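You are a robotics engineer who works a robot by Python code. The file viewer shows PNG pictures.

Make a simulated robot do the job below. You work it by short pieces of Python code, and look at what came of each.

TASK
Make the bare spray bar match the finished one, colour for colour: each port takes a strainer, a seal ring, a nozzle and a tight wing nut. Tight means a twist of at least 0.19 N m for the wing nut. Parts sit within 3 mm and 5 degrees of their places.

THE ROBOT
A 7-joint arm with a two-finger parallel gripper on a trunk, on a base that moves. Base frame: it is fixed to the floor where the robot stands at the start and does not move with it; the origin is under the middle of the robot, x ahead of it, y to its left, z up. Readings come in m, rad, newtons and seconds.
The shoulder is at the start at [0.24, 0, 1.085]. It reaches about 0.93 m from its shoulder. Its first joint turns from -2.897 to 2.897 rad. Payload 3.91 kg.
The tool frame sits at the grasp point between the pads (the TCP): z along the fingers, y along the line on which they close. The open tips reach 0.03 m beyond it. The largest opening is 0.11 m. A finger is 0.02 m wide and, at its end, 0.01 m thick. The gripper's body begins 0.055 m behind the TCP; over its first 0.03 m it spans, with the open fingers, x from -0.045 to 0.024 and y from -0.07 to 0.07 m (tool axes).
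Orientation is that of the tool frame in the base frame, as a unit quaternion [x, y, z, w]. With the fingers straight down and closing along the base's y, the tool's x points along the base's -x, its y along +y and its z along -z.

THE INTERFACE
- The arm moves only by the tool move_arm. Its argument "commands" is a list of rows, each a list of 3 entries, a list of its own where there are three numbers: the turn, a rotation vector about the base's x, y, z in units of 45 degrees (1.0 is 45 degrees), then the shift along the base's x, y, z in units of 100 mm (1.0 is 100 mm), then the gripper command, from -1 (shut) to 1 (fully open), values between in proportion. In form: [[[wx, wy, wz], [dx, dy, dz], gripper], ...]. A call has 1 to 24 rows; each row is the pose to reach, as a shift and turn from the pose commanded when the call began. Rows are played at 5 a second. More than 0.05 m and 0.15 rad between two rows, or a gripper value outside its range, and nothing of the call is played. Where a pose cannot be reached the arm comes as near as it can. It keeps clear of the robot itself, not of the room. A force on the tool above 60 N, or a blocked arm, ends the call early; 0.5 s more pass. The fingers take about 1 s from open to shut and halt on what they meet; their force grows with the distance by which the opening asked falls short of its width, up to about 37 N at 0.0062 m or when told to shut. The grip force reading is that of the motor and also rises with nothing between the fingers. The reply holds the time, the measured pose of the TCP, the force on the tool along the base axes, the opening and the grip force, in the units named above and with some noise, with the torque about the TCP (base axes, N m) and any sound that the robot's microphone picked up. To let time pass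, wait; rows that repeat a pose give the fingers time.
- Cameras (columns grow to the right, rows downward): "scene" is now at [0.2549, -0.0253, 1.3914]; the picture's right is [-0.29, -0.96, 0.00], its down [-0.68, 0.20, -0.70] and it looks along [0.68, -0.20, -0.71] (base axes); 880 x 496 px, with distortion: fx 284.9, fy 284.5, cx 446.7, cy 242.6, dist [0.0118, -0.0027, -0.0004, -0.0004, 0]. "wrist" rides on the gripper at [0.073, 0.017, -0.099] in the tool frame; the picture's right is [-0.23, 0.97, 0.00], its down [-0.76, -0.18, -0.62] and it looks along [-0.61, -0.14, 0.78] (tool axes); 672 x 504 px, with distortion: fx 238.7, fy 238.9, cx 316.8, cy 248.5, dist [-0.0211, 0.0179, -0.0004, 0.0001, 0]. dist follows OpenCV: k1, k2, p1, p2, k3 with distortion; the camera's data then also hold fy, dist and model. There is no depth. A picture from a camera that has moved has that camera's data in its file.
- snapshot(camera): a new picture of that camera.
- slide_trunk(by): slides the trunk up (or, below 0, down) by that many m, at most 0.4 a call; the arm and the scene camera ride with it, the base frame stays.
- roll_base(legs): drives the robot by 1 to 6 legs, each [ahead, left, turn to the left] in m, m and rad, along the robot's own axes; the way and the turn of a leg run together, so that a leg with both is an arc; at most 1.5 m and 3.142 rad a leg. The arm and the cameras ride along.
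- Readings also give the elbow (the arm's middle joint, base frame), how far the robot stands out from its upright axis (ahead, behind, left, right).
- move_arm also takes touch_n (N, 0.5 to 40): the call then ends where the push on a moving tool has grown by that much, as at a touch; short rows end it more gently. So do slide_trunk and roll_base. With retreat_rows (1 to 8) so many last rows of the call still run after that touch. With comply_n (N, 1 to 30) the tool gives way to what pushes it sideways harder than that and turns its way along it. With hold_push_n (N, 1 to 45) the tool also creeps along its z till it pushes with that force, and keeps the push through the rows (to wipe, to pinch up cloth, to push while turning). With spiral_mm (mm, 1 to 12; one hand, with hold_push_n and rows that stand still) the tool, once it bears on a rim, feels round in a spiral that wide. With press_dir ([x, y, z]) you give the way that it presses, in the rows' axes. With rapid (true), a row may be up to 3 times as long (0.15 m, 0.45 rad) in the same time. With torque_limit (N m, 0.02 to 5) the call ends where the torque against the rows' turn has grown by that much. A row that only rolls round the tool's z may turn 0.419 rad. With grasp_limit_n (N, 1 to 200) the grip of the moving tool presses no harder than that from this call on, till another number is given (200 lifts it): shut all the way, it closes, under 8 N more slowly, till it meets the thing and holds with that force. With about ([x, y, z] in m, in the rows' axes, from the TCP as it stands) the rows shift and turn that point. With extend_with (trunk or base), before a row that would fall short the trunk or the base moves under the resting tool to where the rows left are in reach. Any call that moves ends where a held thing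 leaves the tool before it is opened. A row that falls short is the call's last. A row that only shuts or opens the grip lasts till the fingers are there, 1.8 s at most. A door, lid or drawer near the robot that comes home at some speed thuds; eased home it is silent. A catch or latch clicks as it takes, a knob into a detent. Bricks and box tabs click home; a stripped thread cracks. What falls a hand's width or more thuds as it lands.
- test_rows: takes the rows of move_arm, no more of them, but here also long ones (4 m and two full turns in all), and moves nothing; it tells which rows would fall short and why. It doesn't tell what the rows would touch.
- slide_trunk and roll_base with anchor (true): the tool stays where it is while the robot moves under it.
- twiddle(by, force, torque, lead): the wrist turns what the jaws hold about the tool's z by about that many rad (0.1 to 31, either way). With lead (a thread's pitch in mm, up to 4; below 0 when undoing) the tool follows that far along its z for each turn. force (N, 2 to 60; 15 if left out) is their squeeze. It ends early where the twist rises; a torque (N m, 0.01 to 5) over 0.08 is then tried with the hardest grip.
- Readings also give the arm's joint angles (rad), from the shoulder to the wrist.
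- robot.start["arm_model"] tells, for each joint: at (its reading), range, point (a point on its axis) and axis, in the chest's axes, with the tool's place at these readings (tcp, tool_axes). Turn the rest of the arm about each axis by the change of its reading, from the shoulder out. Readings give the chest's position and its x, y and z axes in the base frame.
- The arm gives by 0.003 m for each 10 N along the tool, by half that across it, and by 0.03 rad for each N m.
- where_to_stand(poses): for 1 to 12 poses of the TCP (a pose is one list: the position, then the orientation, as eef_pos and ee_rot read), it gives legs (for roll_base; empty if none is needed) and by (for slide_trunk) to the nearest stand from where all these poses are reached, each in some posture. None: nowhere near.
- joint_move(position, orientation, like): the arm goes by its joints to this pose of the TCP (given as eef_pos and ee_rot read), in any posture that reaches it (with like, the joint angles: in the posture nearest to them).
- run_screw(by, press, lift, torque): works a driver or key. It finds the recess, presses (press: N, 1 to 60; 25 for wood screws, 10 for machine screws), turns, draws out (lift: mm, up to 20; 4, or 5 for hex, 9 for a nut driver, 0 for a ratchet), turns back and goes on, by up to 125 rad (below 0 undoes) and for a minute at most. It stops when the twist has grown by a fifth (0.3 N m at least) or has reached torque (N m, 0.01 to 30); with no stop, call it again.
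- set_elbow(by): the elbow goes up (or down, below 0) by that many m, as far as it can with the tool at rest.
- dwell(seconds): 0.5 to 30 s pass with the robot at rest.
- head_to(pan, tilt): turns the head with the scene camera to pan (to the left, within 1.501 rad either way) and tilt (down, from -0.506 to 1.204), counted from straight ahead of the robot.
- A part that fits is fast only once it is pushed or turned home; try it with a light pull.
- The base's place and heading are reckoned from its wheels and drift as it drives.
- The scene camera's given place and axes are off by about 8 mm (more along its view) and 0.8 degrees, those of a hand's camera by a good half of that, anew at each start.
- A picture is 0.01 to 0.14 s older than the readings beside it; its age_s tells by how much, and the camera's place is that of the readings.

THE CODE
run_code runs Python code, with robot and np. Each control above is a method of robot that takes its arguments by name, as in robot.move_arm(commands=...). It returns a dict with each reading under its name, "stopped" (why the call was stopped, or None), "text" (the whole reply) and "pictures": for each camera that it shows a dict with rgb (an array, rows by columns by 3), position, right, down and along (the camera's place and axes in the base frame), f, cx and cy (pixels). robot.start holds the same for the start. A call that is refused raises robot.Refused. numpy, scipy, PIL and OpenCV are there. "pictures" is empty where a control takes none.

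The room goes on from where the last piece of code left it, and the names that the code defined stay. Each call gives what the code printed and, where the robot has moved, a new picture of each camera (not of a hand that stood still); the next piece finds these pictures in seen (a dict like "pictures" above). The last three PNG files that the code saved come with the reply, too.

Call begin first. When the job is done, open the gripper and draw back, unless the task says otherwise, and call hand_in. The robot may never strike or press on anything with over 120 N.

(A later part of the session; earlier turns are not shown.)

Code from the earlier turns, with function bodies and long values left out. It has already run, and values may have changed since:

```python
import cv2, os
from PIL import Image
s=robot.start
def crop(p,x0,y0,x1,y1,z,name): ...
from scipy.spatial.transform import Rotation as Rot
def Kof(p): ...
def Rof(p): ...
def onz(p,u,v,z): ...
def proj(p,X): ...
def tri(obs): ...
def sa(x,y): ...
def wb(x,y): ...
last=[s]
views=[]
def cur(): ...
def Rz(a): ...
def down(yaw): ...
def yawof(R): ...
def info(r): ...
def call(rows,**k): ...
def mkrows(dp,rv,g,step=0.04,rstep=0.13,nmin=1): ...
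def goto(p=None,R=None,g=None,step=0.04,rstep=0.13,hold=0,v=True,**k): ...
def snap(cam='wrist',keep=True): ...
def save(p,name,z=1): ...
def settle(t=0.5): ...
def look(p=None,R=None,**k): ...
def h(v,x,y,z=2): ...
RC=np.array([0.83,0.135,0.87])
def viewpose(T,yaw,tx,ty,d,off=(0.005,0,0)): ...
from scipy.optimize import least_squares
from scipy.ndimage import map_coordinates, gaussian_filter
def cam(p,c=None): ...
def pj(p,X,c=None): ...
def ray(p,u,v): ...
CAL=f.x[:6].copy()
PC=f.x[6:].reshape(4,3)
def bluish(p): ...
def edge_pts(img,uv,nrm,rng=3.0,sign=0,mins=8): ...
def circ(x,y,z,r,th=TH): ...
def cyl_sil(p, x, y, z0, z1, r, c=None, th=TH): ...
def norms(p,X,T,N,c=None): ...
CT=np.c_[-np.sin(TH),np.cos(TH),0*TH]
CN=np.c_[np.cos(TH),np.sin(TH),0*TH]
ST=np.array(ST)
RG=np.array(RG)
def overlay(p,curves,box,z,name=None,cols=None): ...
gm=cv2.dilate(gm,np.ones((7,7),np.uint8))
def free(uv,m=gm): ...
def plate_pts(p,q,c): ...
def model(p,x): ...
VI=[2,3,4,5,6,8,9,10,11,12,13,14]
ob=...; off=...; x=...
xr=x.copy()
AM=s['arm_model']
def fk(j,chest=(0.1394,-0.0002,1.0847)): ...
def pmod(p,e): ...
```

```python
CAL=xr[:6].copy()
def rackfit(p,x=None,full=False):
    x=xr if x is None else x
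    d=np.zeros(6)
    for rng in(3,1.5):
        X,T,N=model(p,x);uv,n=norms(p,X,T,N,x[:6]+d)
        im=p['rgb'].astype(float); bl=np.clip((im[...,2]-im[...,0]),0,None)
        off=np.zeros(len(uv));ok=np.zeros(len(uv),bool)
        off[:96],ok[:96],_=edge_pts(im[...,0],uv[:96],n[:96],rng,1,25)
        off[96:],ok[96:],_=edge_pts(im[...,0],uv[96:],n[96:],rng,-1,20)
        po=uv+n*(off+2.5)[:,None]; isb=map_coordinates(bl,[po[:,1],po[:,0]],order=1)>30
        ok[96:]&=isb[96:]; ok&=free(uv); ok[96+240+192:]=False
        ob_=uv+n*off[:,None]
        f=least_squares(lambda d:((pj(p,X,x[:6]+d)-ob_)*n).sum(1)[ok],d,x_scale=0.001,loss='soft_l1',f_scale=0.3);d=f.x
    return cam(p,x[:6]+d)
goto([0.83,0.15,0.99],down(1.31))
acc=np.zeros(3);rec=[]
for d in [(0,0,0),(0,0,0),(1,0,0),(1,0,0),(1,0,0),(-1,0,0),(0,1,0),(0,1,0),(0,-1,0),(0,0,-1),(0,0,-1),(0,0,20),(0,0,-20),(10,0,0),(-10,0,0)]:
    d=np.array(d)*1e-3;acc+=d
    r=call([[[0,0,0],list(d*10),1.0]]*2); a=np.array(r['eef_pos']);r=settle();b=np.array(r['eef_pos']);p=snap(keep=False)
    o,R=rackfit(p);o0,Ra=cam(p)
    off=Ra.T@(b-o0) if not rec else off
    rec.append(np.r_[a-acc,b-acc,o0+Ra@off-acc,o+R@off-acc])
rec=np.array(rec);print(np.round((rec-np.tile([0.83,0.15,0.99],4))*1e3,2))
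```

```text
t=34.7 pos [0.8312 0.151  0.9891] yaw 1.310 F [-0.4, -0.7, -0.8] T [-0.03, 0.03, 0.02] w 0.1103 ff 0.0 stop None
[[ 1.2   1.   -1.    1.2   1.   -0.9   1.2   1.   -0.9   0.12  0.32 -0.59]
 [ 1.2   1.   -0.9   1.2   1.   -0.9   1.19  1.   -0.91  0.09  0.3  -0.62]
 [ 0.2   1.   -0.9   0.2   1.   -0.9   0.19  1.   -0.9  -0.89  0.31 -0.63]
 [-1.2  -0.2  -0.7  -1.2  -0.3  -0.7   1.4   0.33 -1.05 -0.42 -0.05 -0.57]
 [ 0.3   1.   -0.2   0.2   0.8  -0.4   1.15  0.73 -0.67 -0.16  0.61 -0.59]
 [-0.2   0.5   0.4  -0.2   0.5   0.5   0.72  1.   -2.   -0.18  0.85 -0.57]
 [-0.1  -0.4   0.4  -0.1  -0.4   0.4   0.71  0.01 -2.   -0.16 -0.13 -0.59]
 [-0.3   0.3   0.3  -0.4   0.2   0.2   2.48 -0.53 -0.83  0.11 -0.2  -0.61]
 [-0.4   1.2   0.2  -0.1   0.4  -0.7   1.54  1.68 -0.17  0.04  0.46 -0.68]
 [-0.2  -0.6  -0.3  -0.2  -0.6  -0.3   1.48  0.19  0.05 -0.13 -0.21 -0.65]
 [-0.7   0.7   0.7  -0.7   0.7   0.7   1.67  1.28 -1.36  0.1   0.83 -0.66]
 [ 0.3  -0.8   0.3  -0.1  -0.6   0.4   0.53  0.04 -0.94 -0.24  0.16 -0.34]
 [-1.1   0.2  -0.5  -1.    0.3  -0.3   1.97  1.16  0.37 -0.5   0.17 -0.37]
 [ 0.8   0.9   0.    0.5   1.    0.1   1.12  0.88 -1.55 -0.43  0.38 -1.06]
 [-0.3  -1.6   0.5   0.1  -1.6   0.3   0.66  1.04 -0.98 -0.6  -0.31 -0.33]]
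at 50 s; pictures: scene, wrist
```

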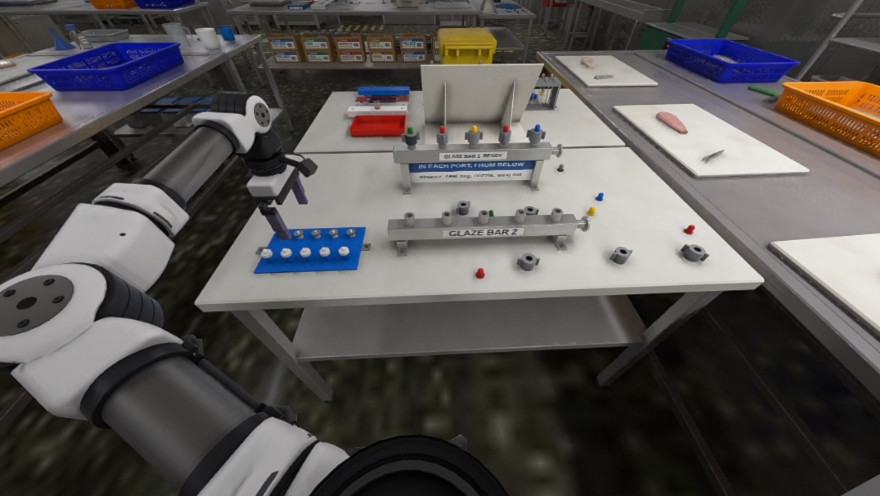

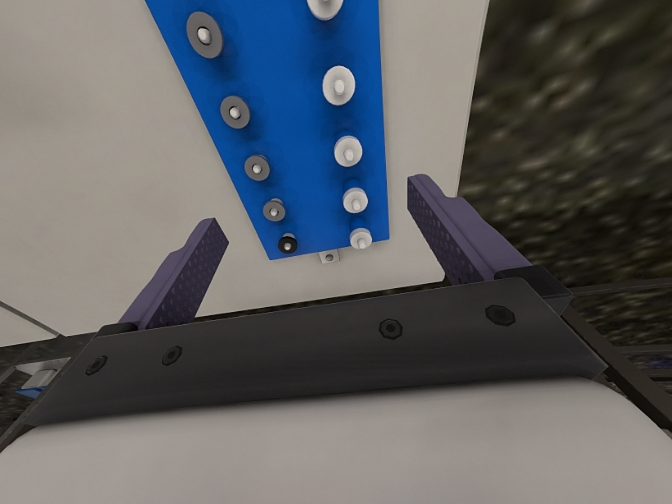

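```python
HR0=Rot.from_matrix([Rot.from_quat(p['q']).inv().as_matrix()@Rof(p) for p in views]).mean()
HT0=np.mean([Rot.from_quat(p['q']).inv().apply(p['position']-p['tcp']) for p in views],0);print(HT0,HR0.as_matrix())
class K: pass
K.p=np.array([0.83,0.15,0.99])+acc+rec[:,3:6].mean(0)-[0.83,0.15,0.99]; K.R=down(1.31); K.vp=0.0003**2;K.vr=0.003**2;K.lastread=K.p.copy()
def cur(): return K.p.copy(),K.R
def fuse(r):
    # blend a free-air reading into the tracked commanded pose
    if np.linalg.norm(K.p-K.lastread)<0.002 and K.vp<0.00059**2: return
    K.lastread=K.p.copy()
    e=np.array(r['eef_pos'])-K.p; er=(Rot.from_quat(r['ee_rot'])*K.R.inv()).as_rotvec()
    if np.linalg.norm(e)>0.004 or np.linalg.norm(er)>0.02:
        print('!! off track',e,er); return 'off'
    k=K.vp/(K.vp+0.0008**2);K.p=K.p+k*e;K.vp*=1-k
    k=K.vr/(K.vr+0.002**2);K.R=Rot.from_rotvec(k*er)*K.R;K.vr*=1-k
def resync(r):
    K.p=np.array(r['eef_pos'],float);K.R=Rot.from_quat(r['ee_rot']);K.vp=0.001**2;K.vr=0.004**2;K.lastread=K.p.copy()
def call(rows,**k):
    r=robot.move_arm(commands=rows,**k); last[0]=r
    if r['stopped'] or any(q in k for q in('hold_push_n','comply_n')): resync(r)
    else:
        K.p=K.p+np.array(rows[-1][1])/10;K.R=Rot.from_rotvec(np.array(rows[-1][0])*np.pi/4)*K.R
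    return r
def wcam(p,tp,tR):
    p['rpos']=p['position'];p['rR']=Rof(p)
    p['position']=tp+tR.apply(HT0);M=(tR*HR0).as_matrix();p['right'],p['down'],p['along']=M.T
    p['cp']=tp.copy();p['cR']=tR
def look(p=None,R=None,v=True,fz=True,**k):
    if p is not None or R is not None: 
        r=goto(p,R,v=False,**k)
        if r['stopped']: print('STOP',r['text'])
    r=settle()
    if fz: fuse(r)
    w=snap(); w['tcp']=np.array(r['eef_pos']); w['q']=np.array(r['ee_rot']); w['w']=r['width']; w['j']=r['joint angles']; wcam(w,K.p,K.R)
    if v: print('view',len(views)-1,'cmd',K.p,'yaw %.3f'%yawof(K.R),'err',np.round((w['tcp']-K.p)*1e3,1),np.round((Rot.from_quat(w['q'])*K.R.inv()).as_rotvec()*1e3,1),'F',r['mean force'],'w',r['width'],'j7',w['j'][6])
    return w
n0=len(views)
for yaw,tx,ty,d in [(1.31,0,0,0.11),(1.31,0.35,0,0.15),(1.31,-0.35,0,0.15),(1.31,0,0.35,0.15),(1.31,0,-0.35,0.15),(0.6,0,0,0.12),(0.0,0,0,0.11),(0.6,0,0,0.2),(2.0,0,0,0.12),(2.88,0,0,0.11),(3.6,0,0,0.12),(4.45,0,0,0.12),(2.88,0,-0.3,0.15),(2.2,0.2,0.2,0.15)]:
    p,R=viewpose(RC,yaw,tx,ty,d,off=(0.0,0,0))
    if abs(yaw-2.88)<.01 and ty<0: goto(p,down(3.3),v=False)
    look(p,R)
```

```text
[ 0.0731  0.0169 -0.0979] [[-0.2271 -0.7615 -0.6071]
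 [ 0.9739 -0.1779 -0.1412]
 [-0.0005 -0.6233  0.782 ]]
view 15 cmd [0.8299 0.1351 0.98  ] yaw 1.312 err [-0.4  0.7  0. ] [ 1.1 -1.5  0.8] F [-0.2, 0.24, 0.01] w 0.1103 j7 1.395
view 16 cmd [0.7804 0.1483 1.011 ] yaw 1.307 err [0.6 0.7 0.8] [ 1.2  3.2 -4.2] F [-0.03, 0.08, -0.1] w 0.1103 j7 1.288
view 17 cmd [0.8794 0.1217 1.011 ] yaw 1.310 err [-2.7 -0.1  0.6] [-0.3 -2.1  0.1] F [0.04, 0.02, 0.1] w 0.1103 j7 1.944
view 18 cmd [0.8432 0.1848 1.0108] yaw 1.310 err [-0.1  0.9 -0.7] [ 3.8  2.8 -0.5] F [0.27, 0.0, 0.13] w 0.1103 j7 1.833
view 19 cmd [0.8167 0.0853 1.011 ] yaw 1.310 err [-0.5 -0.   0.5] [ 2.9 -4.   0.6] F [-0.23, -0.29, -0.13] w 0.1103 j7 1.176
view 20 cmd [0.83   0.135  0.9901] yaw 0.600 err [-0.2 -0.1  1.5] [-1.6 -0.5 -0.7] F [-0.05, -0.28, 0.08] w 0.1103 j7 2.129
view 21 cmd [0.83   0.1349 0.9801] yaw 0.000 err [-0.2 -1.   0.9] [0.  1.7 1.7] F [-0.28, 0.21, 0.04] w 0.1103 j7 2.717
view 22 cmd [0.83   0.135  1.0702] yaw 0.600 err [ 0.6 -0.6  2.1] [-2.8 -2.7  2.7] F [-0.08, 0.01, 0.25] w 0.1103 j7 2.173
view 23 cmd [0.83  0.135 0.99 ] yaw 2.000 err [-0.7 -0.2  0.2] [ 0.5 -2.5  1. ] F [-0.08, 0.46, 0.26] w 0.1103 j7 0.749
view 24 cmd [0.83  0.135 0.98 ] yaw 2.879 err [ 0.2  0.8 -0.7] [ 0.  -0.  -4.7] F [-0.32, -0.26, 0.53] w 0.1103 j7 -0.113
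view 25 cmd [0.83  0.135 0.99 ] yaw -2.683 err [-0.2  0.3  0.3] [-0.4  1.8  1.4] F [0.17, 0.1, -0.41] w 0.1103 j7 -0.829
view 26 cmd [0.83  0.135 0.99 ] yaw -1.833 err [-0.1  0.4  0.3] [-4.4 -0.8  0.2] F [-0.15, 0.3, -0.54] w 0.1103 j7 -1.689
view 27 cmd [0.8728 0.1235 1.0133] yaw 2.880 err [ 0.5 -0.2  0.2] [-0.9 -2.2  2. ] F [-0.14, -0.19, -0.14] w 0.1103 j7 0.159
view 28 cmd [0.7887 0.1415 1.014 ] yaw 2.220 err [ 0.8 -0.  -0.6] [ 2.5 -1.1 -1.4] F [0.27, -0.08, 0.05] w 0.1103 j7 0.394
at 83 s; pictures: scene, wrist
```

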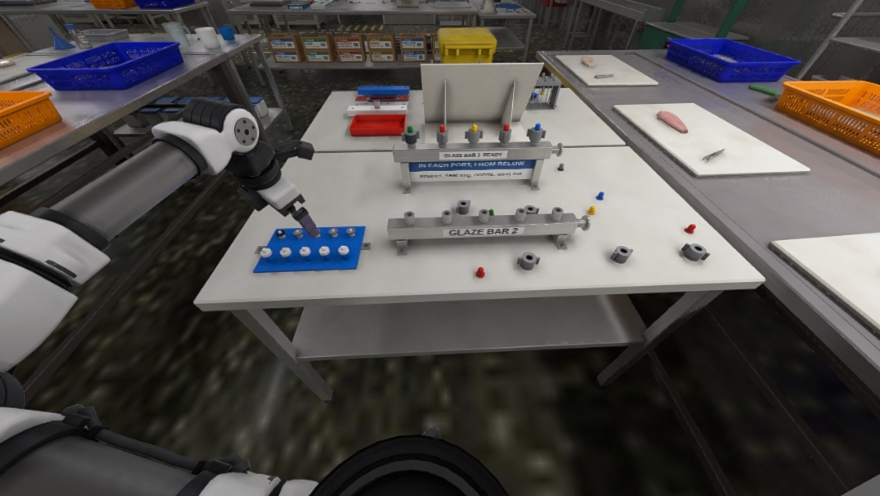

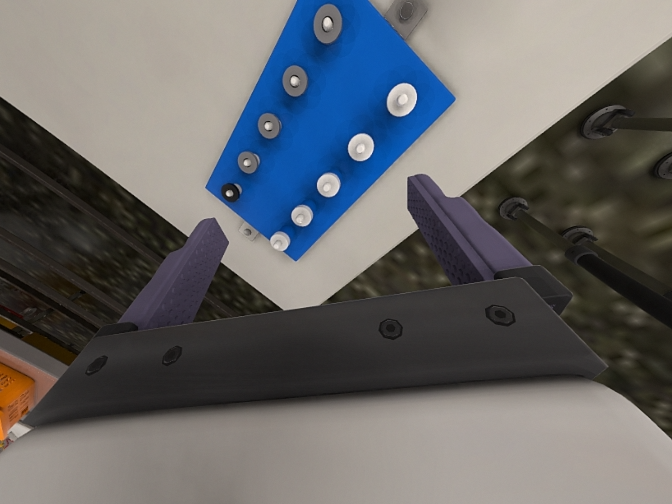

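```python
def rackobs(p,x,c,rng):
    X,T,N=model(p,x);uv,n=norms(p,X,T,N,c)
    im=p['rgb'].astype(float); bl=np.clip((im[...,2]-im[...,0]),0,None)
    off=np.zeros(len(uv));ok=np.zeros(len(uv),bool)
    off[:96],ok[:96],_=edge_pts(im[...,0],uv[:96],n[:96],rng,1,25)
    off[96:],ok[96:],_=edge_pts(im[...,0],uv[96:],n[96:],rng,-1,20)
    po=uv+n*(off+2.5)[:,None]; isb=map_coordinates(bl,[po[:,1],po[:,0]],order=1)>30
    ok[96:]&=isb[96:]; ok&=free(uv); ok[96+240+192:]=False
    o,_=cam(p,c)
    for k in range(5):   # rings: drop the near side, where the peg's collar shows
        d=x[26+2*k:28+2*k]-o[:2];d/=np.linalg.norm(d); ok[336+48*k:384+48*k]&=(CN[:,:2]@d>-0.75)
    return uv+n*off[:,None],n,ok
def pdev(p,e):
    q=dict(p);Rw=Rot.from_rotvec(e[3:]);piv=p['cp']+p['cR'].apply([0,0,-0.1])
    q['position']=piv+Rw.apply(p['position']-piv)+e[:3]
    for k in('right','down','along'):q[k]=Rw.apply(p[k])
    return q
VI=list(range(n0,len(views)));x=xr.copy();x[36]=0.869;x[37]=0.873;E=np.zeros((len(VI),6))
from scipy.sparse import lil_matrix
for rng in(3,2,1.5):
    ob={i:rackobs(pdev(views[i],E[k]),x,x[:6],rng) for k,i in enumerate(VI)}
    def resv(y,k,i):
        q=pdev(views[i],y[39+6*k:45+6*k]);return ((pj(q,model(q,y)[0],y[:6])-ob[i][0])*ob[i][1]).sum(1)[ob[i][2]]
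    def res3(y):
        return np.r_[np.concatenate([np.r_[resv(y,k,i),y[39+6*k:45+6*k]/np.array([.0005]*3+[.002]*3)*1.0] for k,i in enumerate(VI)]),(y[34:36]-2*y[32:34]+y[30:32])*1000]
    y=np.r_[x,E.ravel()]
    for it in range(4):
        r0=res3(y);J=np.zeros((len(r0),len(y)));w=np.ones(len(r0));a=0;sl=[]
        for k,i in enumerate(VI):
            m=ob[i][2].sum();w[a:a+m]=1/np.sqrt(np.sqrt(1+(r0[a:a+m]/0.3)**2));sl.append(slice(a,a+m+6));a+=m+6
        for j in range(39):
            yy=y.copy();yy[j]+=1e-6;J[:,j]=(res3(yy)-r0)/1e-6
        for j in range(6):
            yy=y.copy();yy[39+j::6]+=1e-6;d=(res3(yy)-r0)/1e-6
            for k in range(len(VI)):J[sl[k],39+6*k+j]=d[sl[k]]
        y=y-np.linalg.lstsq(J*w[:,None],r0*w,rcond=None)[0]
    x=y[:39];E=y[39:].reshape(-1,6)
    print(x[:6],[round(float(np.sqrt(np.mean(resv(y,k,i)**2))),2) for k,i in enumerate(VI)])
print(np.round(E*1e3,2));print(x[6:13],x[13:23].reshape(5,2),x[23:26],x[26:36].reshape(5,2),x[36:39],sep='\n')
print(np.sqrt(np.diag(np.linalg.inv(J.T@J)))[:6])
xr=x.copy();CAL=x[:6].copy()
```

```text
[ 0.0042 -0.0021  0.0081 -0.0099  0.0038 -0.005 ] [0.17, 0.28, 0.84, 0.29, 0.25, 0.24, 0.19, 0.17, 0.66, 0.53, 0.38, 0.49, 0.22, 0.17]
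[ 0.0041 -0.0021  0.0082 -0.0097  0.0045 -0.0058] [0.13, 0.23, 0.26, 0.26, 0.21, 0.23, 0.16, 0.17, 0.25, 0.13, 0.12, 0.25, 0.19, 0.16]
[ 0.0041 -0.0022  0.0082 -0.0097  0.0045 -0.0058] [0.14, 0.18, 0.14, 0.18, 0.21, 0.21, 0.16, 0.17, 0.17, 0.13, 0.12, 0.16, 0.19, 0.15]
[[-0.22  0.35 -0.   -0.05  1.06  1.27]
 [-0.18  0.45  0.05  0.97  1.69 -1.89]
 [-0.65 -0.02 -0.05 -0.5   1.93 -1.01]
 [-0.32  0.17  0.22  1.51  0.64  0.36]
 [ 0.36 -0.12 -0.23 -0.43 -1.58  1.72]
 [ 0.05 -0.33  0.6  -1.22 -0.33 -1.32]
 [ 0.   -0.19  0.17 -0.93  0.57  0.65]
 [ 0.27 -0.21  0.47 -1.25 -1.61  0.65]
 [ 0.26  0.05 -0.39  0.02 -0.66 -0.49]
 [ 0.14 -0.    0.11  0.08  0.12 -2.56]
 [-0.11 -0.07  0.16  0.22  0.5   1.09]
 [ 0.01 -0.08  0.22 -0.77 -0.15  0.27]
 [ 0.27  0.12 -0.48  0.22 -1.08  1.33]
 [ 0.11 -0.12 -0.85  0.13  0.38 -0.61]]
[ 0.8392  0.144  -0.2525  0.0746  0.1194  0.8508  0.8533]
[[0.7782 0.0671]
 [0.7894 0.1105]
 [0.8006 0.1539]
 [0.8118 0.1973]
 [0.823  0.2407]]
[0.8766 0.8847 0.0109]
[[0.8553 0.0472]
 [0.8666 0.0905]
 [0.8778 0.1339]
 [0.889  0.1773]
 [0.9002 0.2207]]
[0.87   0.8707 0.011 ]
[0.0003 0.0008 0.0015 0.001  0.0023 0.0026]
at 83 s; pictures: none, as the robot has not moved
```

```python
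def tool2w(p,X): return p['cp']+p['cR'].apply(X)
def fingercurves(p,w):
    out=[]
    for sg in(-1,1):
        t=np.linspace(0,1,15)[:,None]
        c=np.array([[0.01,sg*w/2,0],[0.01,sg*w/2,0.03],[-0.01,sg*w/2,0.03],[-0.01,sg*w/2,0]])
        for a,b in zip(c[:-1],c[1:]): out.append(tool2w(p,a+(b-a)*t))
    return out
def gw(w): return 2*w/0.11-1
a=look([0.80,0.12,1.0],down(1.318)); A=overlay(a,fingercurves(a,a['w']),(170,150,490,300),4,'a1.png')
goto(g=gw(0.03),hold=5);b=look();overlay(b,fingercurves(b,b['w']),(230,160,390,300),6,'a2.png')
goto(g=-1,hold=5);c=look();overlay(c,fingercurves(c,c['w']),(230,160,390,300),6,'a3.png')
```

```text
view 29 cmd [0.8  0.12 1.  ] yaw 1.318 err [ 0.3 -0.2  0.2] [ 1.5  1.1 -0.9] F [0.03, -0.29, 0.11] w 0.1103 j7 1.314
t=87.4 pos [0.8003 0.1199 1.0001] yaw 1.317 F [0.0, 1.2, 0.5] T [0.02, 0.01, -0.01] w 0.0299 ff 0.0 stop None
view 30 cmd [0.8  0.12 1.  ] yaw 1.318 err [ 0.3 -0.1  0.1] [ 1.5  1.1 -0.9] F [-0.18, 0.34, -0.57] w 0.0299 j7 1.314
t=89.7 pos [0.8003 0.1199 1.0001] yaw 1.317 F [0.6, -0.8, 0.0] T [0.02, 0.01, -0.02] w 0.0 ff 28.3 stop None
view 31 cmd [0.8  0.12 1.  ] yaw 1.318 err [ 0.3 -0.1  0.2] [ 1.5  1.1 -0.9] F [0.08, -0.09, 0.14] w 0.0 j7 1.314
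at 90 s; pictures: scene, wrist, a1.png, a2.png, a3.png
```

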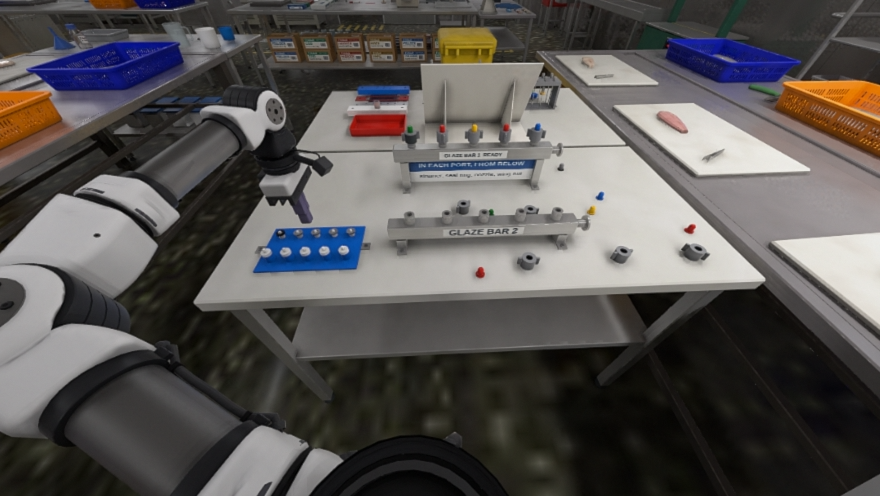

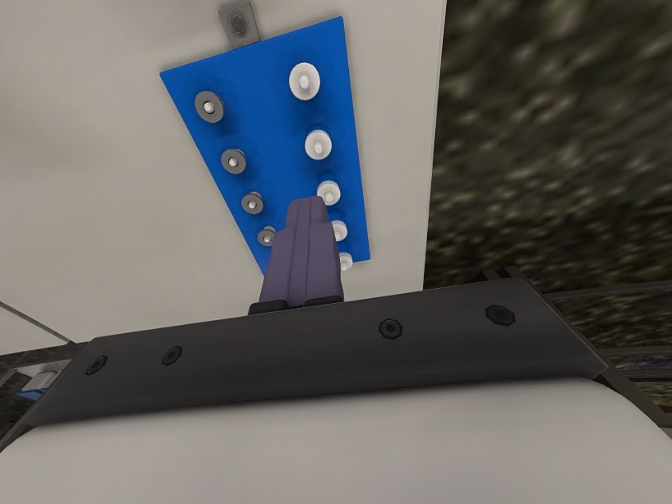

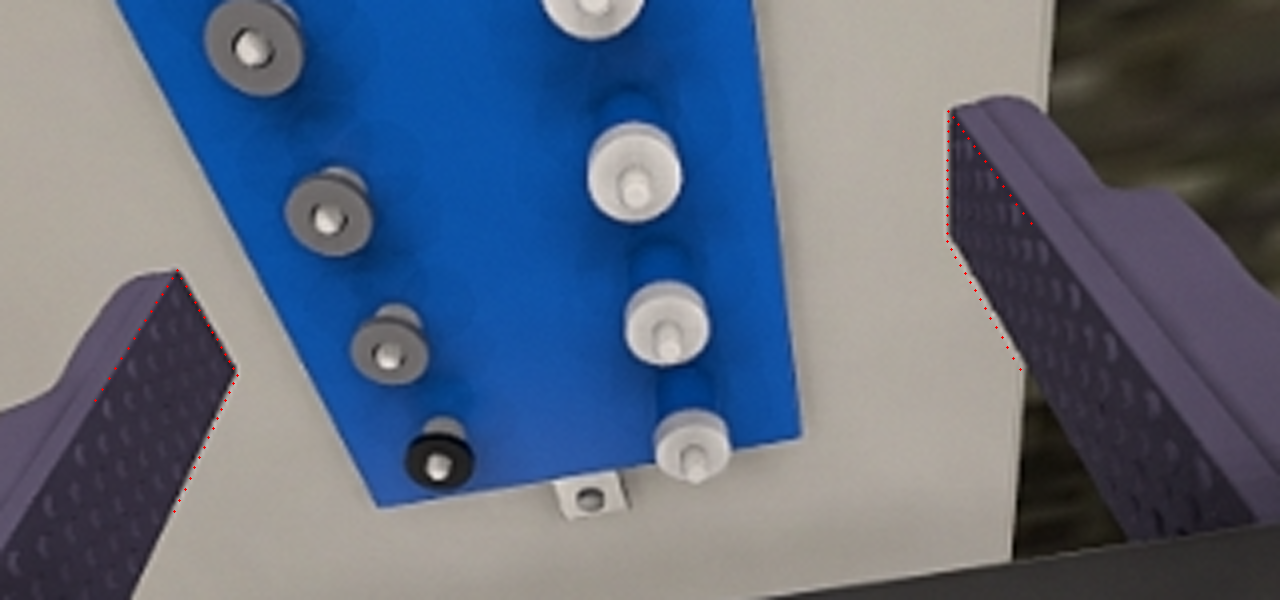

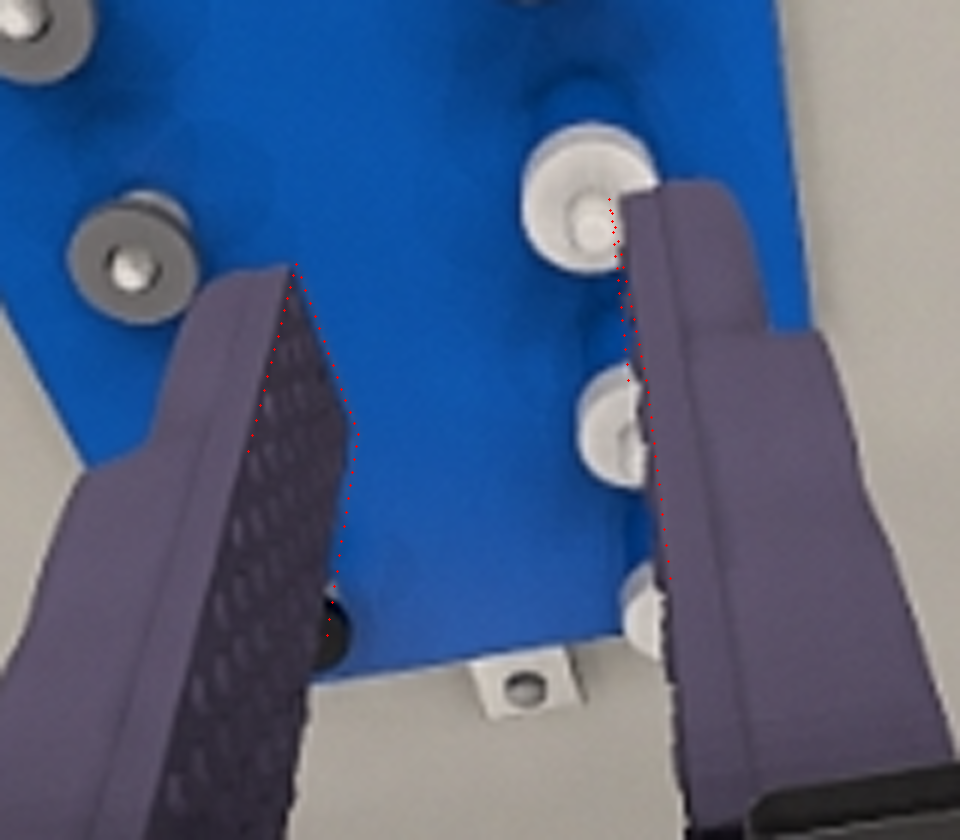

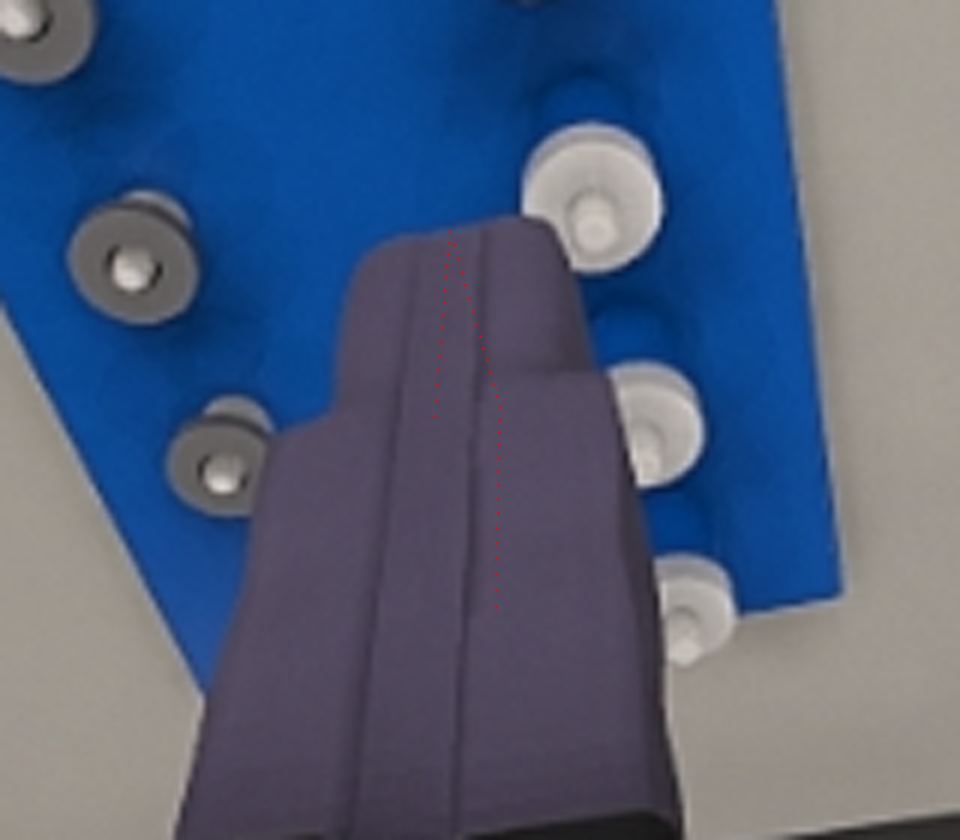

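```python
def probe(z0,z1,dz,fmax,xy=None,v=True):
    # step down, reading the mean force; stops once it passes fmax
    xy=K.p[:2].copy() if xy is None else xy;out=[]
    for z in np.arange(z0,z1-1e-6,-dz):
        r=goto([xy[0],xy[1],z],hold=3,v=False,step=0.01)
        F=np.array(r.get('mean force',r['contact_force']));out.append((z,F))
        if v: print('z %.4f meas %.4f F'%(z,r['eef_pos'][2]),F,r['torque'],'w',r['width'],r['stopped'] or '')
        if np.linalg.norm(F)>fmax or r['stopped']: break
    return out
look([0.839,0.150,0.90],down(1.318))
probe(0.888,0.879,0.0007,5)
goto([0.839,0.150,0.95]);goto(g=1,hold=4)
print(last[0]['text'])
```

```text
view 32 cmd [0.839  0.15   0.9001] yaw 1.318 err [-0.9  0.3  1.5] [ 1.5  1.1 -0.9] F [-0.19, -0.05, 0.11] w 0.0 j7 1.428
z 0.8880 meas 0.8887 F [-0.03 -0.13  0.  ] [0.02, 0.04, -0.01] w 0.0 
z 0.8873 meas 0.8889 F [ 0.05  0.07 -0.53] [-0.02, 0.01, 0.01] w 0.0 
z 0.8866 meas 0.8873 F [0.2  0.13 0.08] [0.01, 0.0, 0.01] w 0.0 
z 0.8859 meas 0.8859 F [ 0.16 -0.15  0.28] [-0.01, 0.01, 0.02] w 0.0 
z 0.8852 meas 0.8859 F [-1.63  0.87  2.01] [0.02, 0.03, 0.0] w 0.0 
z 0.8845 meas 0.8859 F [0.01 0.5  2.17] [-0.02, 0.0, 0.03] w 0.0 
z 0.8838 meas 0.8859 F [0.27 0.16 4.46] [-0.02, 0.01, 0.02] w 0.0 
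z 0.8831 meas 0.8859 F [0.49 0.58 6.09] [0.01, 0.0, -0.01] w 0.0 
t=100.0 pos [0.8394 0.1502 0.9501] yaw 1.317 F [-0.6, 1.0, -0.3] T [0.01, 0.01, -0.01] w 0.0 ff 28.8 stop None
t=102.1 pos [0.8394 0.1501 0.9503] yaw 1.317 F [-0.6, -0.9, 0.5] T [0.0, -0.03, 0.03] w 0.11 ff 0.0 stop None
time_s: 102.1
eef_pos: [0.8394, 0.1501, 0.9503]
ee_rot: [-0.612, 0.791, 0.0, -0.001]
contact_force: [-0.6, -0.9, 0.5]
mean force: [-0.1, 0.21, 0.06]
torque: [0.0, -0.03, 0.03]
width: 0.11
finger_force: 0.0
joint angles: [-0.883, 1.735, 1.583, 1.265, 1.41, 1.611, 1.44]
elbow: [0.4936, 0.2533, 1.1339]
joints allow a turn about the tool's z of: [1.571, -4.538]
trunk travel left (down, up): [-0.592, 0.091]
robot x, y, heading: [0.0008, -0.0035, -0.002]
stands out: [0.909, 0.34, 0.34, 0.34]
chest position: [0.1394, 0.0015, 1.0782]
chest axes: [[1.0, 0.0, 0.0], [0.0, 1.0, 0.0], [0.0, 0.0, 1.0]]
head pan, tilt: [-0.29, 0.789]
at 102 s; pictures: scene, wrist
```

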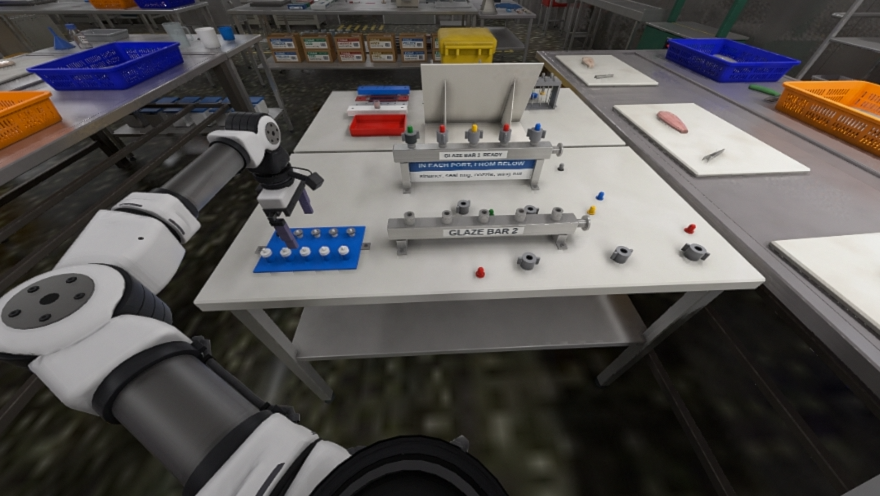

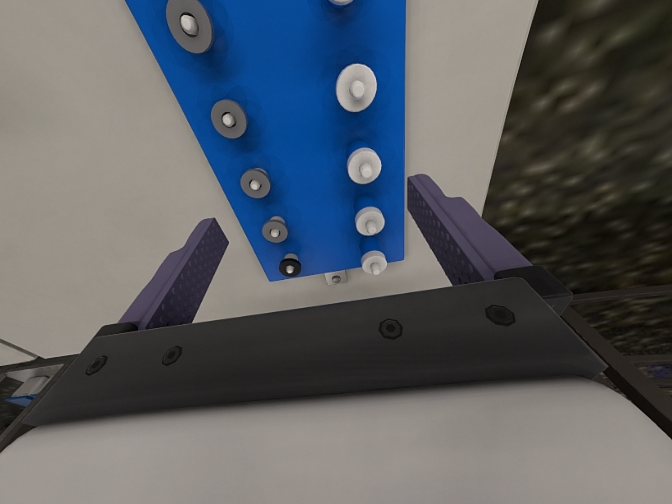

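```python
YB=1.318
PT=np.array([[0.7852,-0.0995,0.945],[0.7627,-0.1867,0.945],[0.7402,-0.2738,0.945],[0.7177,-0.361,0.945],[0.6952,-0.448,0.945]])
goto([0.83,0.13,1.05],v=False)
pv=[]
for k in range(5):
    pv.append(look([PT[k,0],PT[k,1],1.02],down(YB)))
for k in (4,3,2,1,0):
    pv.append(look([PT[k,0]-0.02,PT[k,1]+0.005,1.02],down(0.0)))
M=np.vstack([np.hstack([overlay(pv[k+j],[circ(*q,0.0125) for q in PT],(200,0,440,300),1.3) for j in range(5)]) for k in(0,5)]);Image.fromarray(M).save('b1.png')
crop(pv[2],240,30,400,290,4,'b2.png');crop(pv[7],200,150,440,290,6,'b3.png')
```

```text
view 33 cmd [ 0.7852 -0.0994  1.02  ] yaw 1.318 err [0.2 1.3 0.6] [-1.2  1.5 -0.9] F [0.03, 0.16, -0.18] w 0.11 j7 0.901
view 34 cmd [ 0.7627 -0.1867  1.02  ] yaw 1.318 err [ 0.4 -0.3 -0.1] [-1.2  1.5 -0.9] F [0.11, -0.09, 0.04] w 0.11 j7 0.742
view 35 cmd [ 0.7402 -0.2739  1.02  ] yaw 1.318 err [-0.8 -1.6 -0.3] [-1.2  1.5 -0.9] F [-0.24, 0.03, -0.01] w 0.11 j7 0.621
view 36 cmd [ 0.7176 -0.361   1.02  ] yaw 1.318 err [-2.1  1.  -0.2] [-1.2  1.5 -0.9] F [-0.06, 0.02, 0.05] w 0.11 j7 0.539
view 37 cmd [ 0.6952 -0.448   1.02  ] yaw 1.318 err [-0.6  1.1 -1.1] [-1.2  1.5 -1. ] F [0.13, -0.35, 0.02] w 0.11 j7 0.52
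view 38 cmd [ 0.6752 -0.443   1.02  ] yaw 0.000 err [1.  0.1 0.2] [-7.6 -1.9  3.8] F [-0.12, 0.15, 0.3] w 0.11 j7 1.754
view 39 cmd [ 0.6977 -0.3561  1.02  ] yaw 0.000 err [ 0.  -1.5  0.1] [-5.7 -1.9  1.9] F [0.0, -0.16, -0.04] w 0.11 j7 1.78
view 40 cmd [ 0.7202 -0.2688  1.0199] yaw 0.000 err [-0.2  0.8 -1.9] [-5.7 -1.9  3.8] F [-0.28, 0.01, -0.06] w 0.11 j7 1.862
view 41 cmd [ 0.7427 -0.1817  1.02  ] yaw 0.000 err [-1.4  0.8  0.5] [-3.8 -1.9  1.9] F [0.07, 0.21, 0.42] w 0.11 j7 1.986
view 42 cmd [ 0.7652 -0.0945  1.02  ] yaw 0.000 err [-0.1  0.9  0.2] [-3.8 -1.9  1.9] F [0.21, 0.37, 0.0] w 0.11 j7 2.15
Traceback (most recent call last):
  File "code19", line 10, in <module>
    M=np.vstack([np.hstack([overlay(pv[k+j],[circ(*q,0.0125) for q in PT],(200,0,440,300),1.3) for j in range(5)]) for k in(0,5)]);Image.fromarray(M).save('b1.png')
                            ~~~~~~~^^^^^^^^^^^^^^^^^^^^^^^^^^^^^^^^^^^^^^^^^^^^^^^^^^^^^^^^^^^
  File "code10", line 39, in overlay
    for u,v in pj(p,X): cv2.circle(im,(int(round((u-x0+.5)*z-.5)),int(round((v-y0+.5)*z-.5))),1,(255,0,0) if cols is None else cols[i],-1)
                        ~~~~~~~~~~^^^^^^^^^^^^^^^^^^^^^^^^^^^^^^^^^^^^^^^^^^^^^^^^^^^^^^^^^^^^^^^^^^^^^^^^^^^^^^^^^^^^^^^^^^^^^^^^^^^^^^^^
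cv2.error: OpenCV(4.12.0) :-1: error: (-5:Bad argument) in function 'circle'
> Overload resolution failed:
>  - Can't parse 'center'. Sequence item with index 1 has a wrong type
>  - Can't parse 'center'. Sequence item with index 1 has a wrong type
at 120 s; pictures: scene, wrist
```

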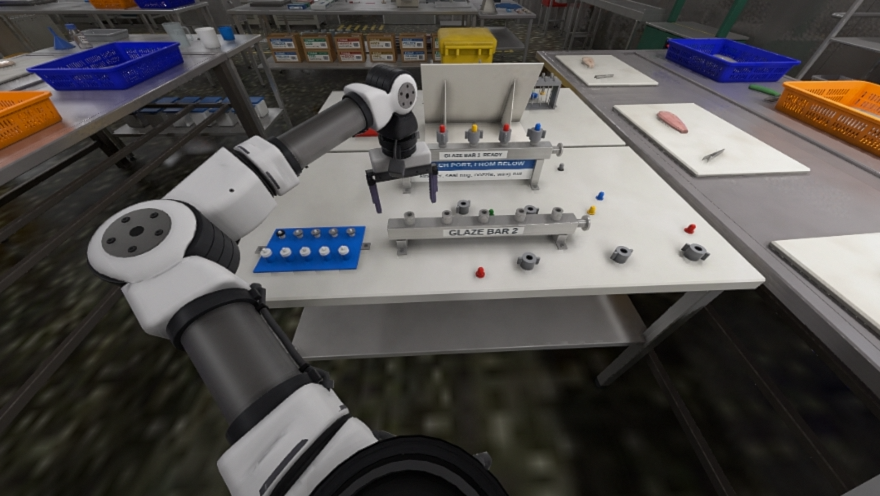

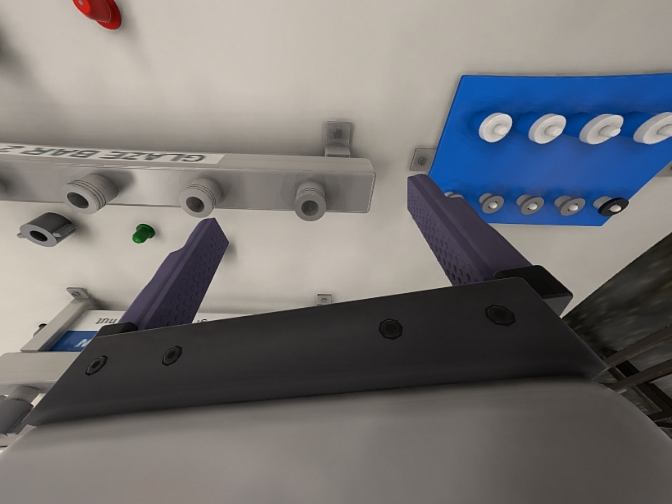

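```python
def overlay(p,curves,box,z,name=None,cols=None):
    x0,y0,x1,y1=[int(b) for b in box]; src=cv2.copyMakeBorder(p['rgb'],200,200,200,200,cv2.BORDER_CONSTANT)
    im=cv2.resize(src[y0+200:y1+200,x0+200:x1+200],None,fx=z,fy=z,interpolation=cv2.INTER_CUBIC).copy()
    for i,X in enumerate(curves):
        for u,v in pj(p,X):
            if x0<u<x1 and y0<v<y1: cv2.circle(im,(int(round((u-x0+.5)*z-.5)),int(round((v-y0+.5)*z-.5))),1,(255,0,0) if cols is None else cols[i],-1)
    if name: Image.fromarray(im).save(name)
    return im
def around(p,X,curves=(),hw=30,z=5,flip=False,cols=None):
    u,v=pj(p,X)[0].round().astype(int); im=overlay(p,curves,(u-hw,v-hw,u+hw,v+hw),z,cols=cols)
    return im[::-1,::-1] if flip else im
cnt=[0]
def show(rows):
    cnt[0]+=1
    if isinstance(rows,np.ndarray): M=rows
    else:
        if isinstance(rows[0],np.ndarray): rows=[rows]
        rs=[np.hstack(r) for r in rows];Wm=max(r.shape[1] for r in rs)
        M=np.vstack([np.pad(r,((0,0),(0,Wm-r.shape[1]),(0,0))) for r in rs])
    if max(M.shape)>1560: f=1560/max(M.shape);M=cv2.resize(M,None,fx=f,fy=f,interpolation=cv2.INTER_AREA)
    Image.fromarray(np.ascontiguousarray(M)).save('s%d.png'%cnt[0])
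show([[around(pv[j],PT[j],[circ(*PT[j],0.0125)]) for j in range(5)],[around(pv[9-j],PT[j],[circ(*PT[j],0.0125)]) for j in range(5)],[around(pv[j],PT[j+1],[]) for j in range(4)],[around(pv[j],PT[j-1],[]) for j in range(1,5)]])
```

```text
at 120 s; pictures: s1.png
```

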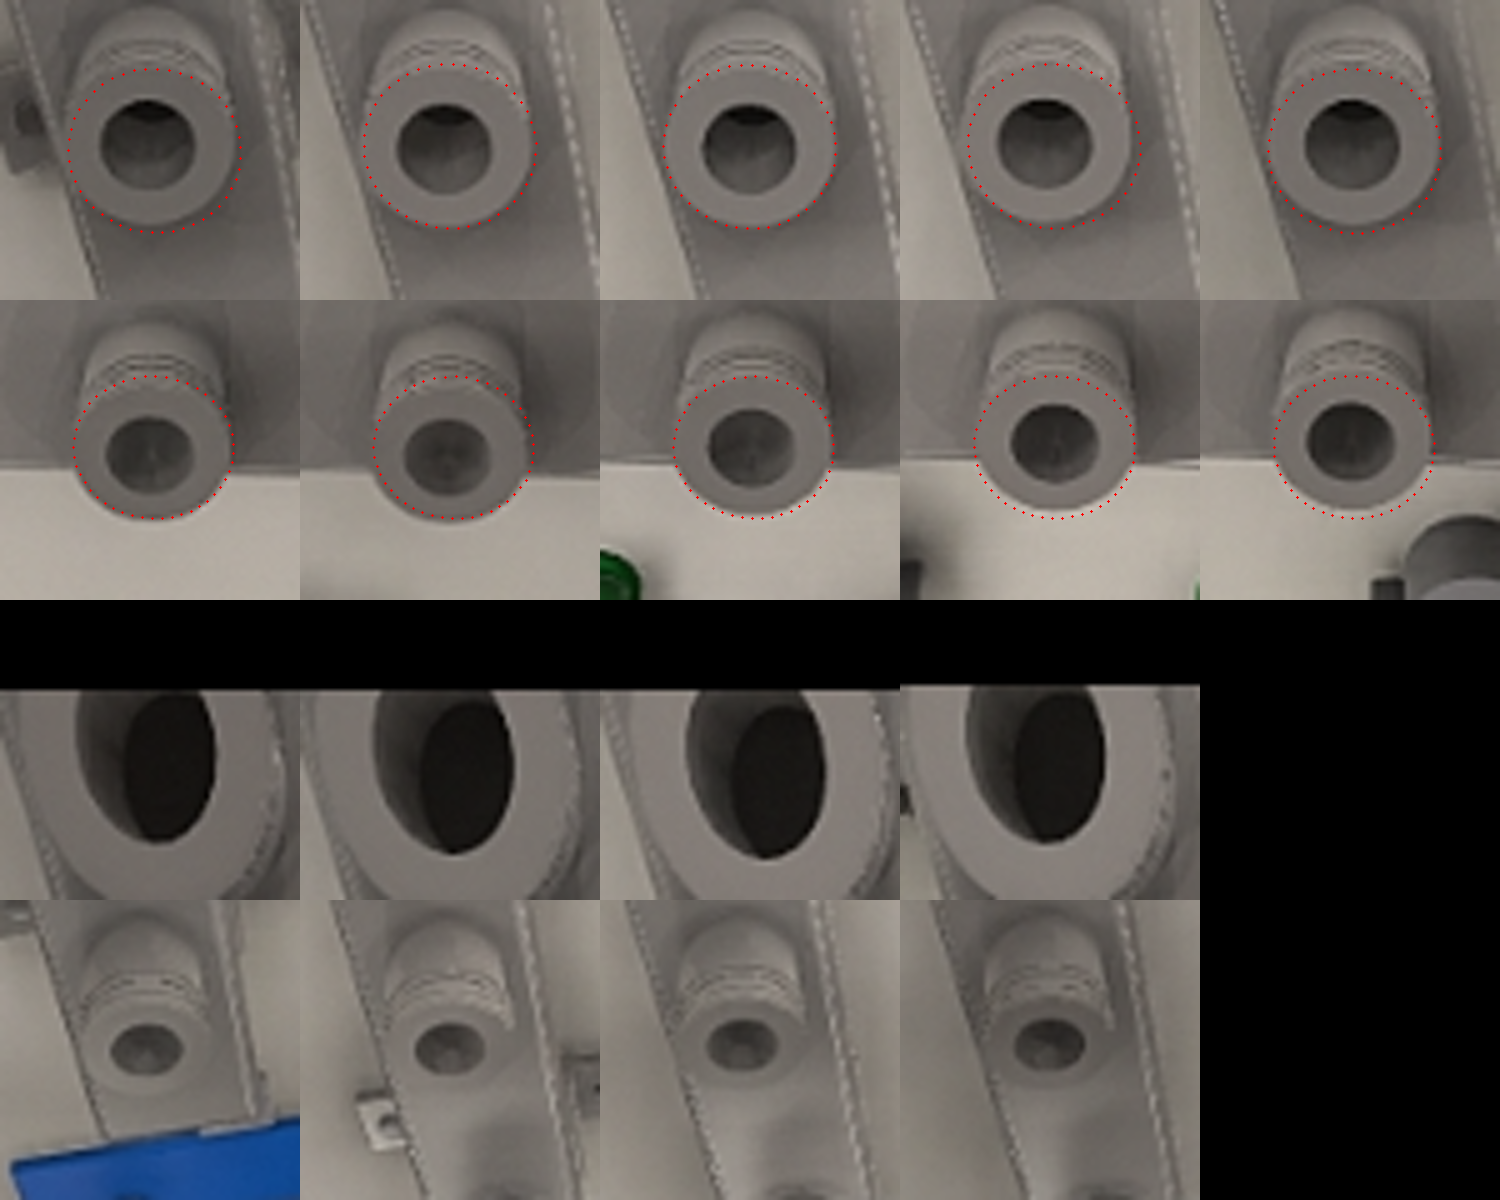

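```python
def grey(p):
    if 'g' not in p: p['g']=p['rgb'].astype(float).mean(2)
    return p['g']
def fitcirc(vs,X0,r0,sign,img=grey,fz=True,fr=True,rngs=(3,2,1.2),mins=6,sel=None,mask=None):
    q=np.r_[X0,r0].astype(float);idx=[0,1]+([2] if fz else [])+([3] if fr else [])
    for rng in rngs:
        O=[]
        for p in vs:
            uv,n=norms(p,circ(*q),CT,CN);off,ok,_=edge_pts(img(p),uv,n,rng,sign,mins)
            if mask is not None: ok&=free(uv,mask)
            if sel is not None:
                d=q[:2]-cam(p)[0][:2];d/=np.linalg.norm(d);ok&=sel(CN[:,:2]@d)
            O.append((uv+n*off[:,None],n,ok))
        def rs(y):
            w=q.copy();w[idx]=y;return np.concatenate([((pj(p,circ(*w))-o)*n).sum(1)[ok] for p,(o,n,ok) in zip(vs,O)])
        f=least_squares(rs,q[idx],x_scale=0.001,loss='soft_l1',f_scale=0.25);q[idx]=f.x
    return q,float(np.sqrt(np.mean(f.fun**2))),len(f.fun)
PF=[]
for k in range(5):
    vs=[p for p in pv if (lambda u:60<u[0]<610 and 25<u[1]<280 and free(u[None],cv2.dilate(gm,np.ones((21,21),np.uint8)))[0])(pj(p,PT[k])[0]) and np.linalg.norm(cam(p)[0]-PT[k])<0.27]
    q,e,n=fitcirc(vs,PT[k],0.0068,1);PF.append(q);print(k,len(vs),q,e,n)
    print('   single:',[np.round((fitcirc([p],q[:3],q[3],1,fz=False)[0]-q)[[0,1,3]]*1e3,2) for p in vs])
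PF=np.array(PF);print(np.linalg.norm(np.diff(PF[:,:2],axis=0),axis=1),np.arctan2(*(PF[0,:2]-PF[4,:2])))
```

```text
0 4 [ 0.7857 -0.1005  0.9454  0.0069] 0.38490731445408316 192
   single: [array([-0.21, -0.66, -0.01]), array([ 0.05,  0.  , -0.02]), array([-0.11,  0.17,  0.04]), array([ 0.24,  0.19, -0.01])]
1 4 [ 0.7629 -0.1875  0.946   0.0068] 0.5262263053137471 191
   single: [array([0.28, 0.19, 0.05]), array([-0.69, -0.56, -0.06]), array([-0.82,  0.23,  0.06]), array([ 0.34, -0.32, -0.01])]
2 5 [ 0.7406 -0.2736  0.9441  0.0069] 0.4333128588092363 227
   single: [array([-0.09,  0.16,  0.02]), array([ 0.72, -1.43, -0.01]), array([0.07, 0.17, 0.08]), array([-0.21, -0.59,  0.  ]), array([ 0.1 ,  0.09, -0.07])]
3 4 [ 0.7184 -0.3617  0.9439  0.0068] 0.5200736282184197 174
   single: [array([ 0.42, -0.18,  0.06]), array([-0.79,  0.28,  0.02]), array([-1.09,  0.9 ,  0.05]), array([ 0.03, -0.06,  0.01])]
4 3 [ 0.6949 -0.4486  0.9432  0.0069] 0.24106888207372199 144
   single: [array([ 0.35, -0.04,  0.05]), array([-0.09,  0.1 ,  0.01]), array([-0.17, -0.02, -0.05])]
[0.09   0.089  0.0908 0.09  ] 0.2549140156017636
at 120 s; pictures: none, as the robot has not moved
```

```python
A0=-0.2535;UX=np.array([np.cos(A0),np.sin(A0),0]);UY=np.array([-np.sin(A0),np.cos(A0),0])
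PT=np.array([np.r_[PF[:,:2].mean(0),0.9445]+UY*0.09*(2-k) for k in range(5)]);print(PT,(PT-PF[:,:3])*1e3)
f1=look([0.86,-0.20,1.14],down(0.0)); 
f2=look([0.84,-0.42,1.14],down(0.0)); 
f3=look([0.90,-0.32,1.17],down(0.0)); 
show(cv2.resize(f1['rgb'][:340],None,fx=2,fy=2,interpolation=cv2.INTER_CUBIC));show(cv2.resize(f2['rgb'][:340],None,fx=2,fy=2,interpolation=cv2.INTER_CUBIC))
```

```text
[[ 0.7857 -0.1001  0.9445]
 [ 0.7631 -0.1872  0.9445]
 [ 0.7405 -0.2744  0.9445]
 [ 0.7179 -0.3615  0.9445]
 [ 0.6954 -0.4486  0.9445]] [[-0.0051  0.3279 -0.8677]
 [ 0.136   0.2809 -1.4694]
 [-0.0645 -0.7503  0.4408]
 [-0.4865  0.2004  0.5908]
 [ 0.4202 -0.0589  1.3179]]
view 43 cmd [ 0.86   -0.2     1.1401] yaw 0.000 err [-0.9 -0.3  1.7] [3.8 1.9 3.8] F [0.12, 0.41, 0.2] w 0.11 j7 2.482
!! off track [0.0123 0.1422 0.0004] [0.004 0.    0.004]
view 44 cmd [ 0.84 -0.42  1.14] yaw -0.000 err [ 12.3 142.2   0.4] [4. 0. 4.] F [0.1, 0.4, -0.2] w 0.11 j7 2.597
!! off track [-0.0454  0.0519 -0.0274] [0.002 0.    0.004]
view 45 cmd [ 0.9  -0.32  1.17] yaw -0.000 err [-45.4  51.9 -27.4] [2. 0. 4.] F [-0.16, 0.15, 0.06] w 0.11 j7 2.639
at 125 s; pictures: scene, wrist, s2.png, s3.png
```

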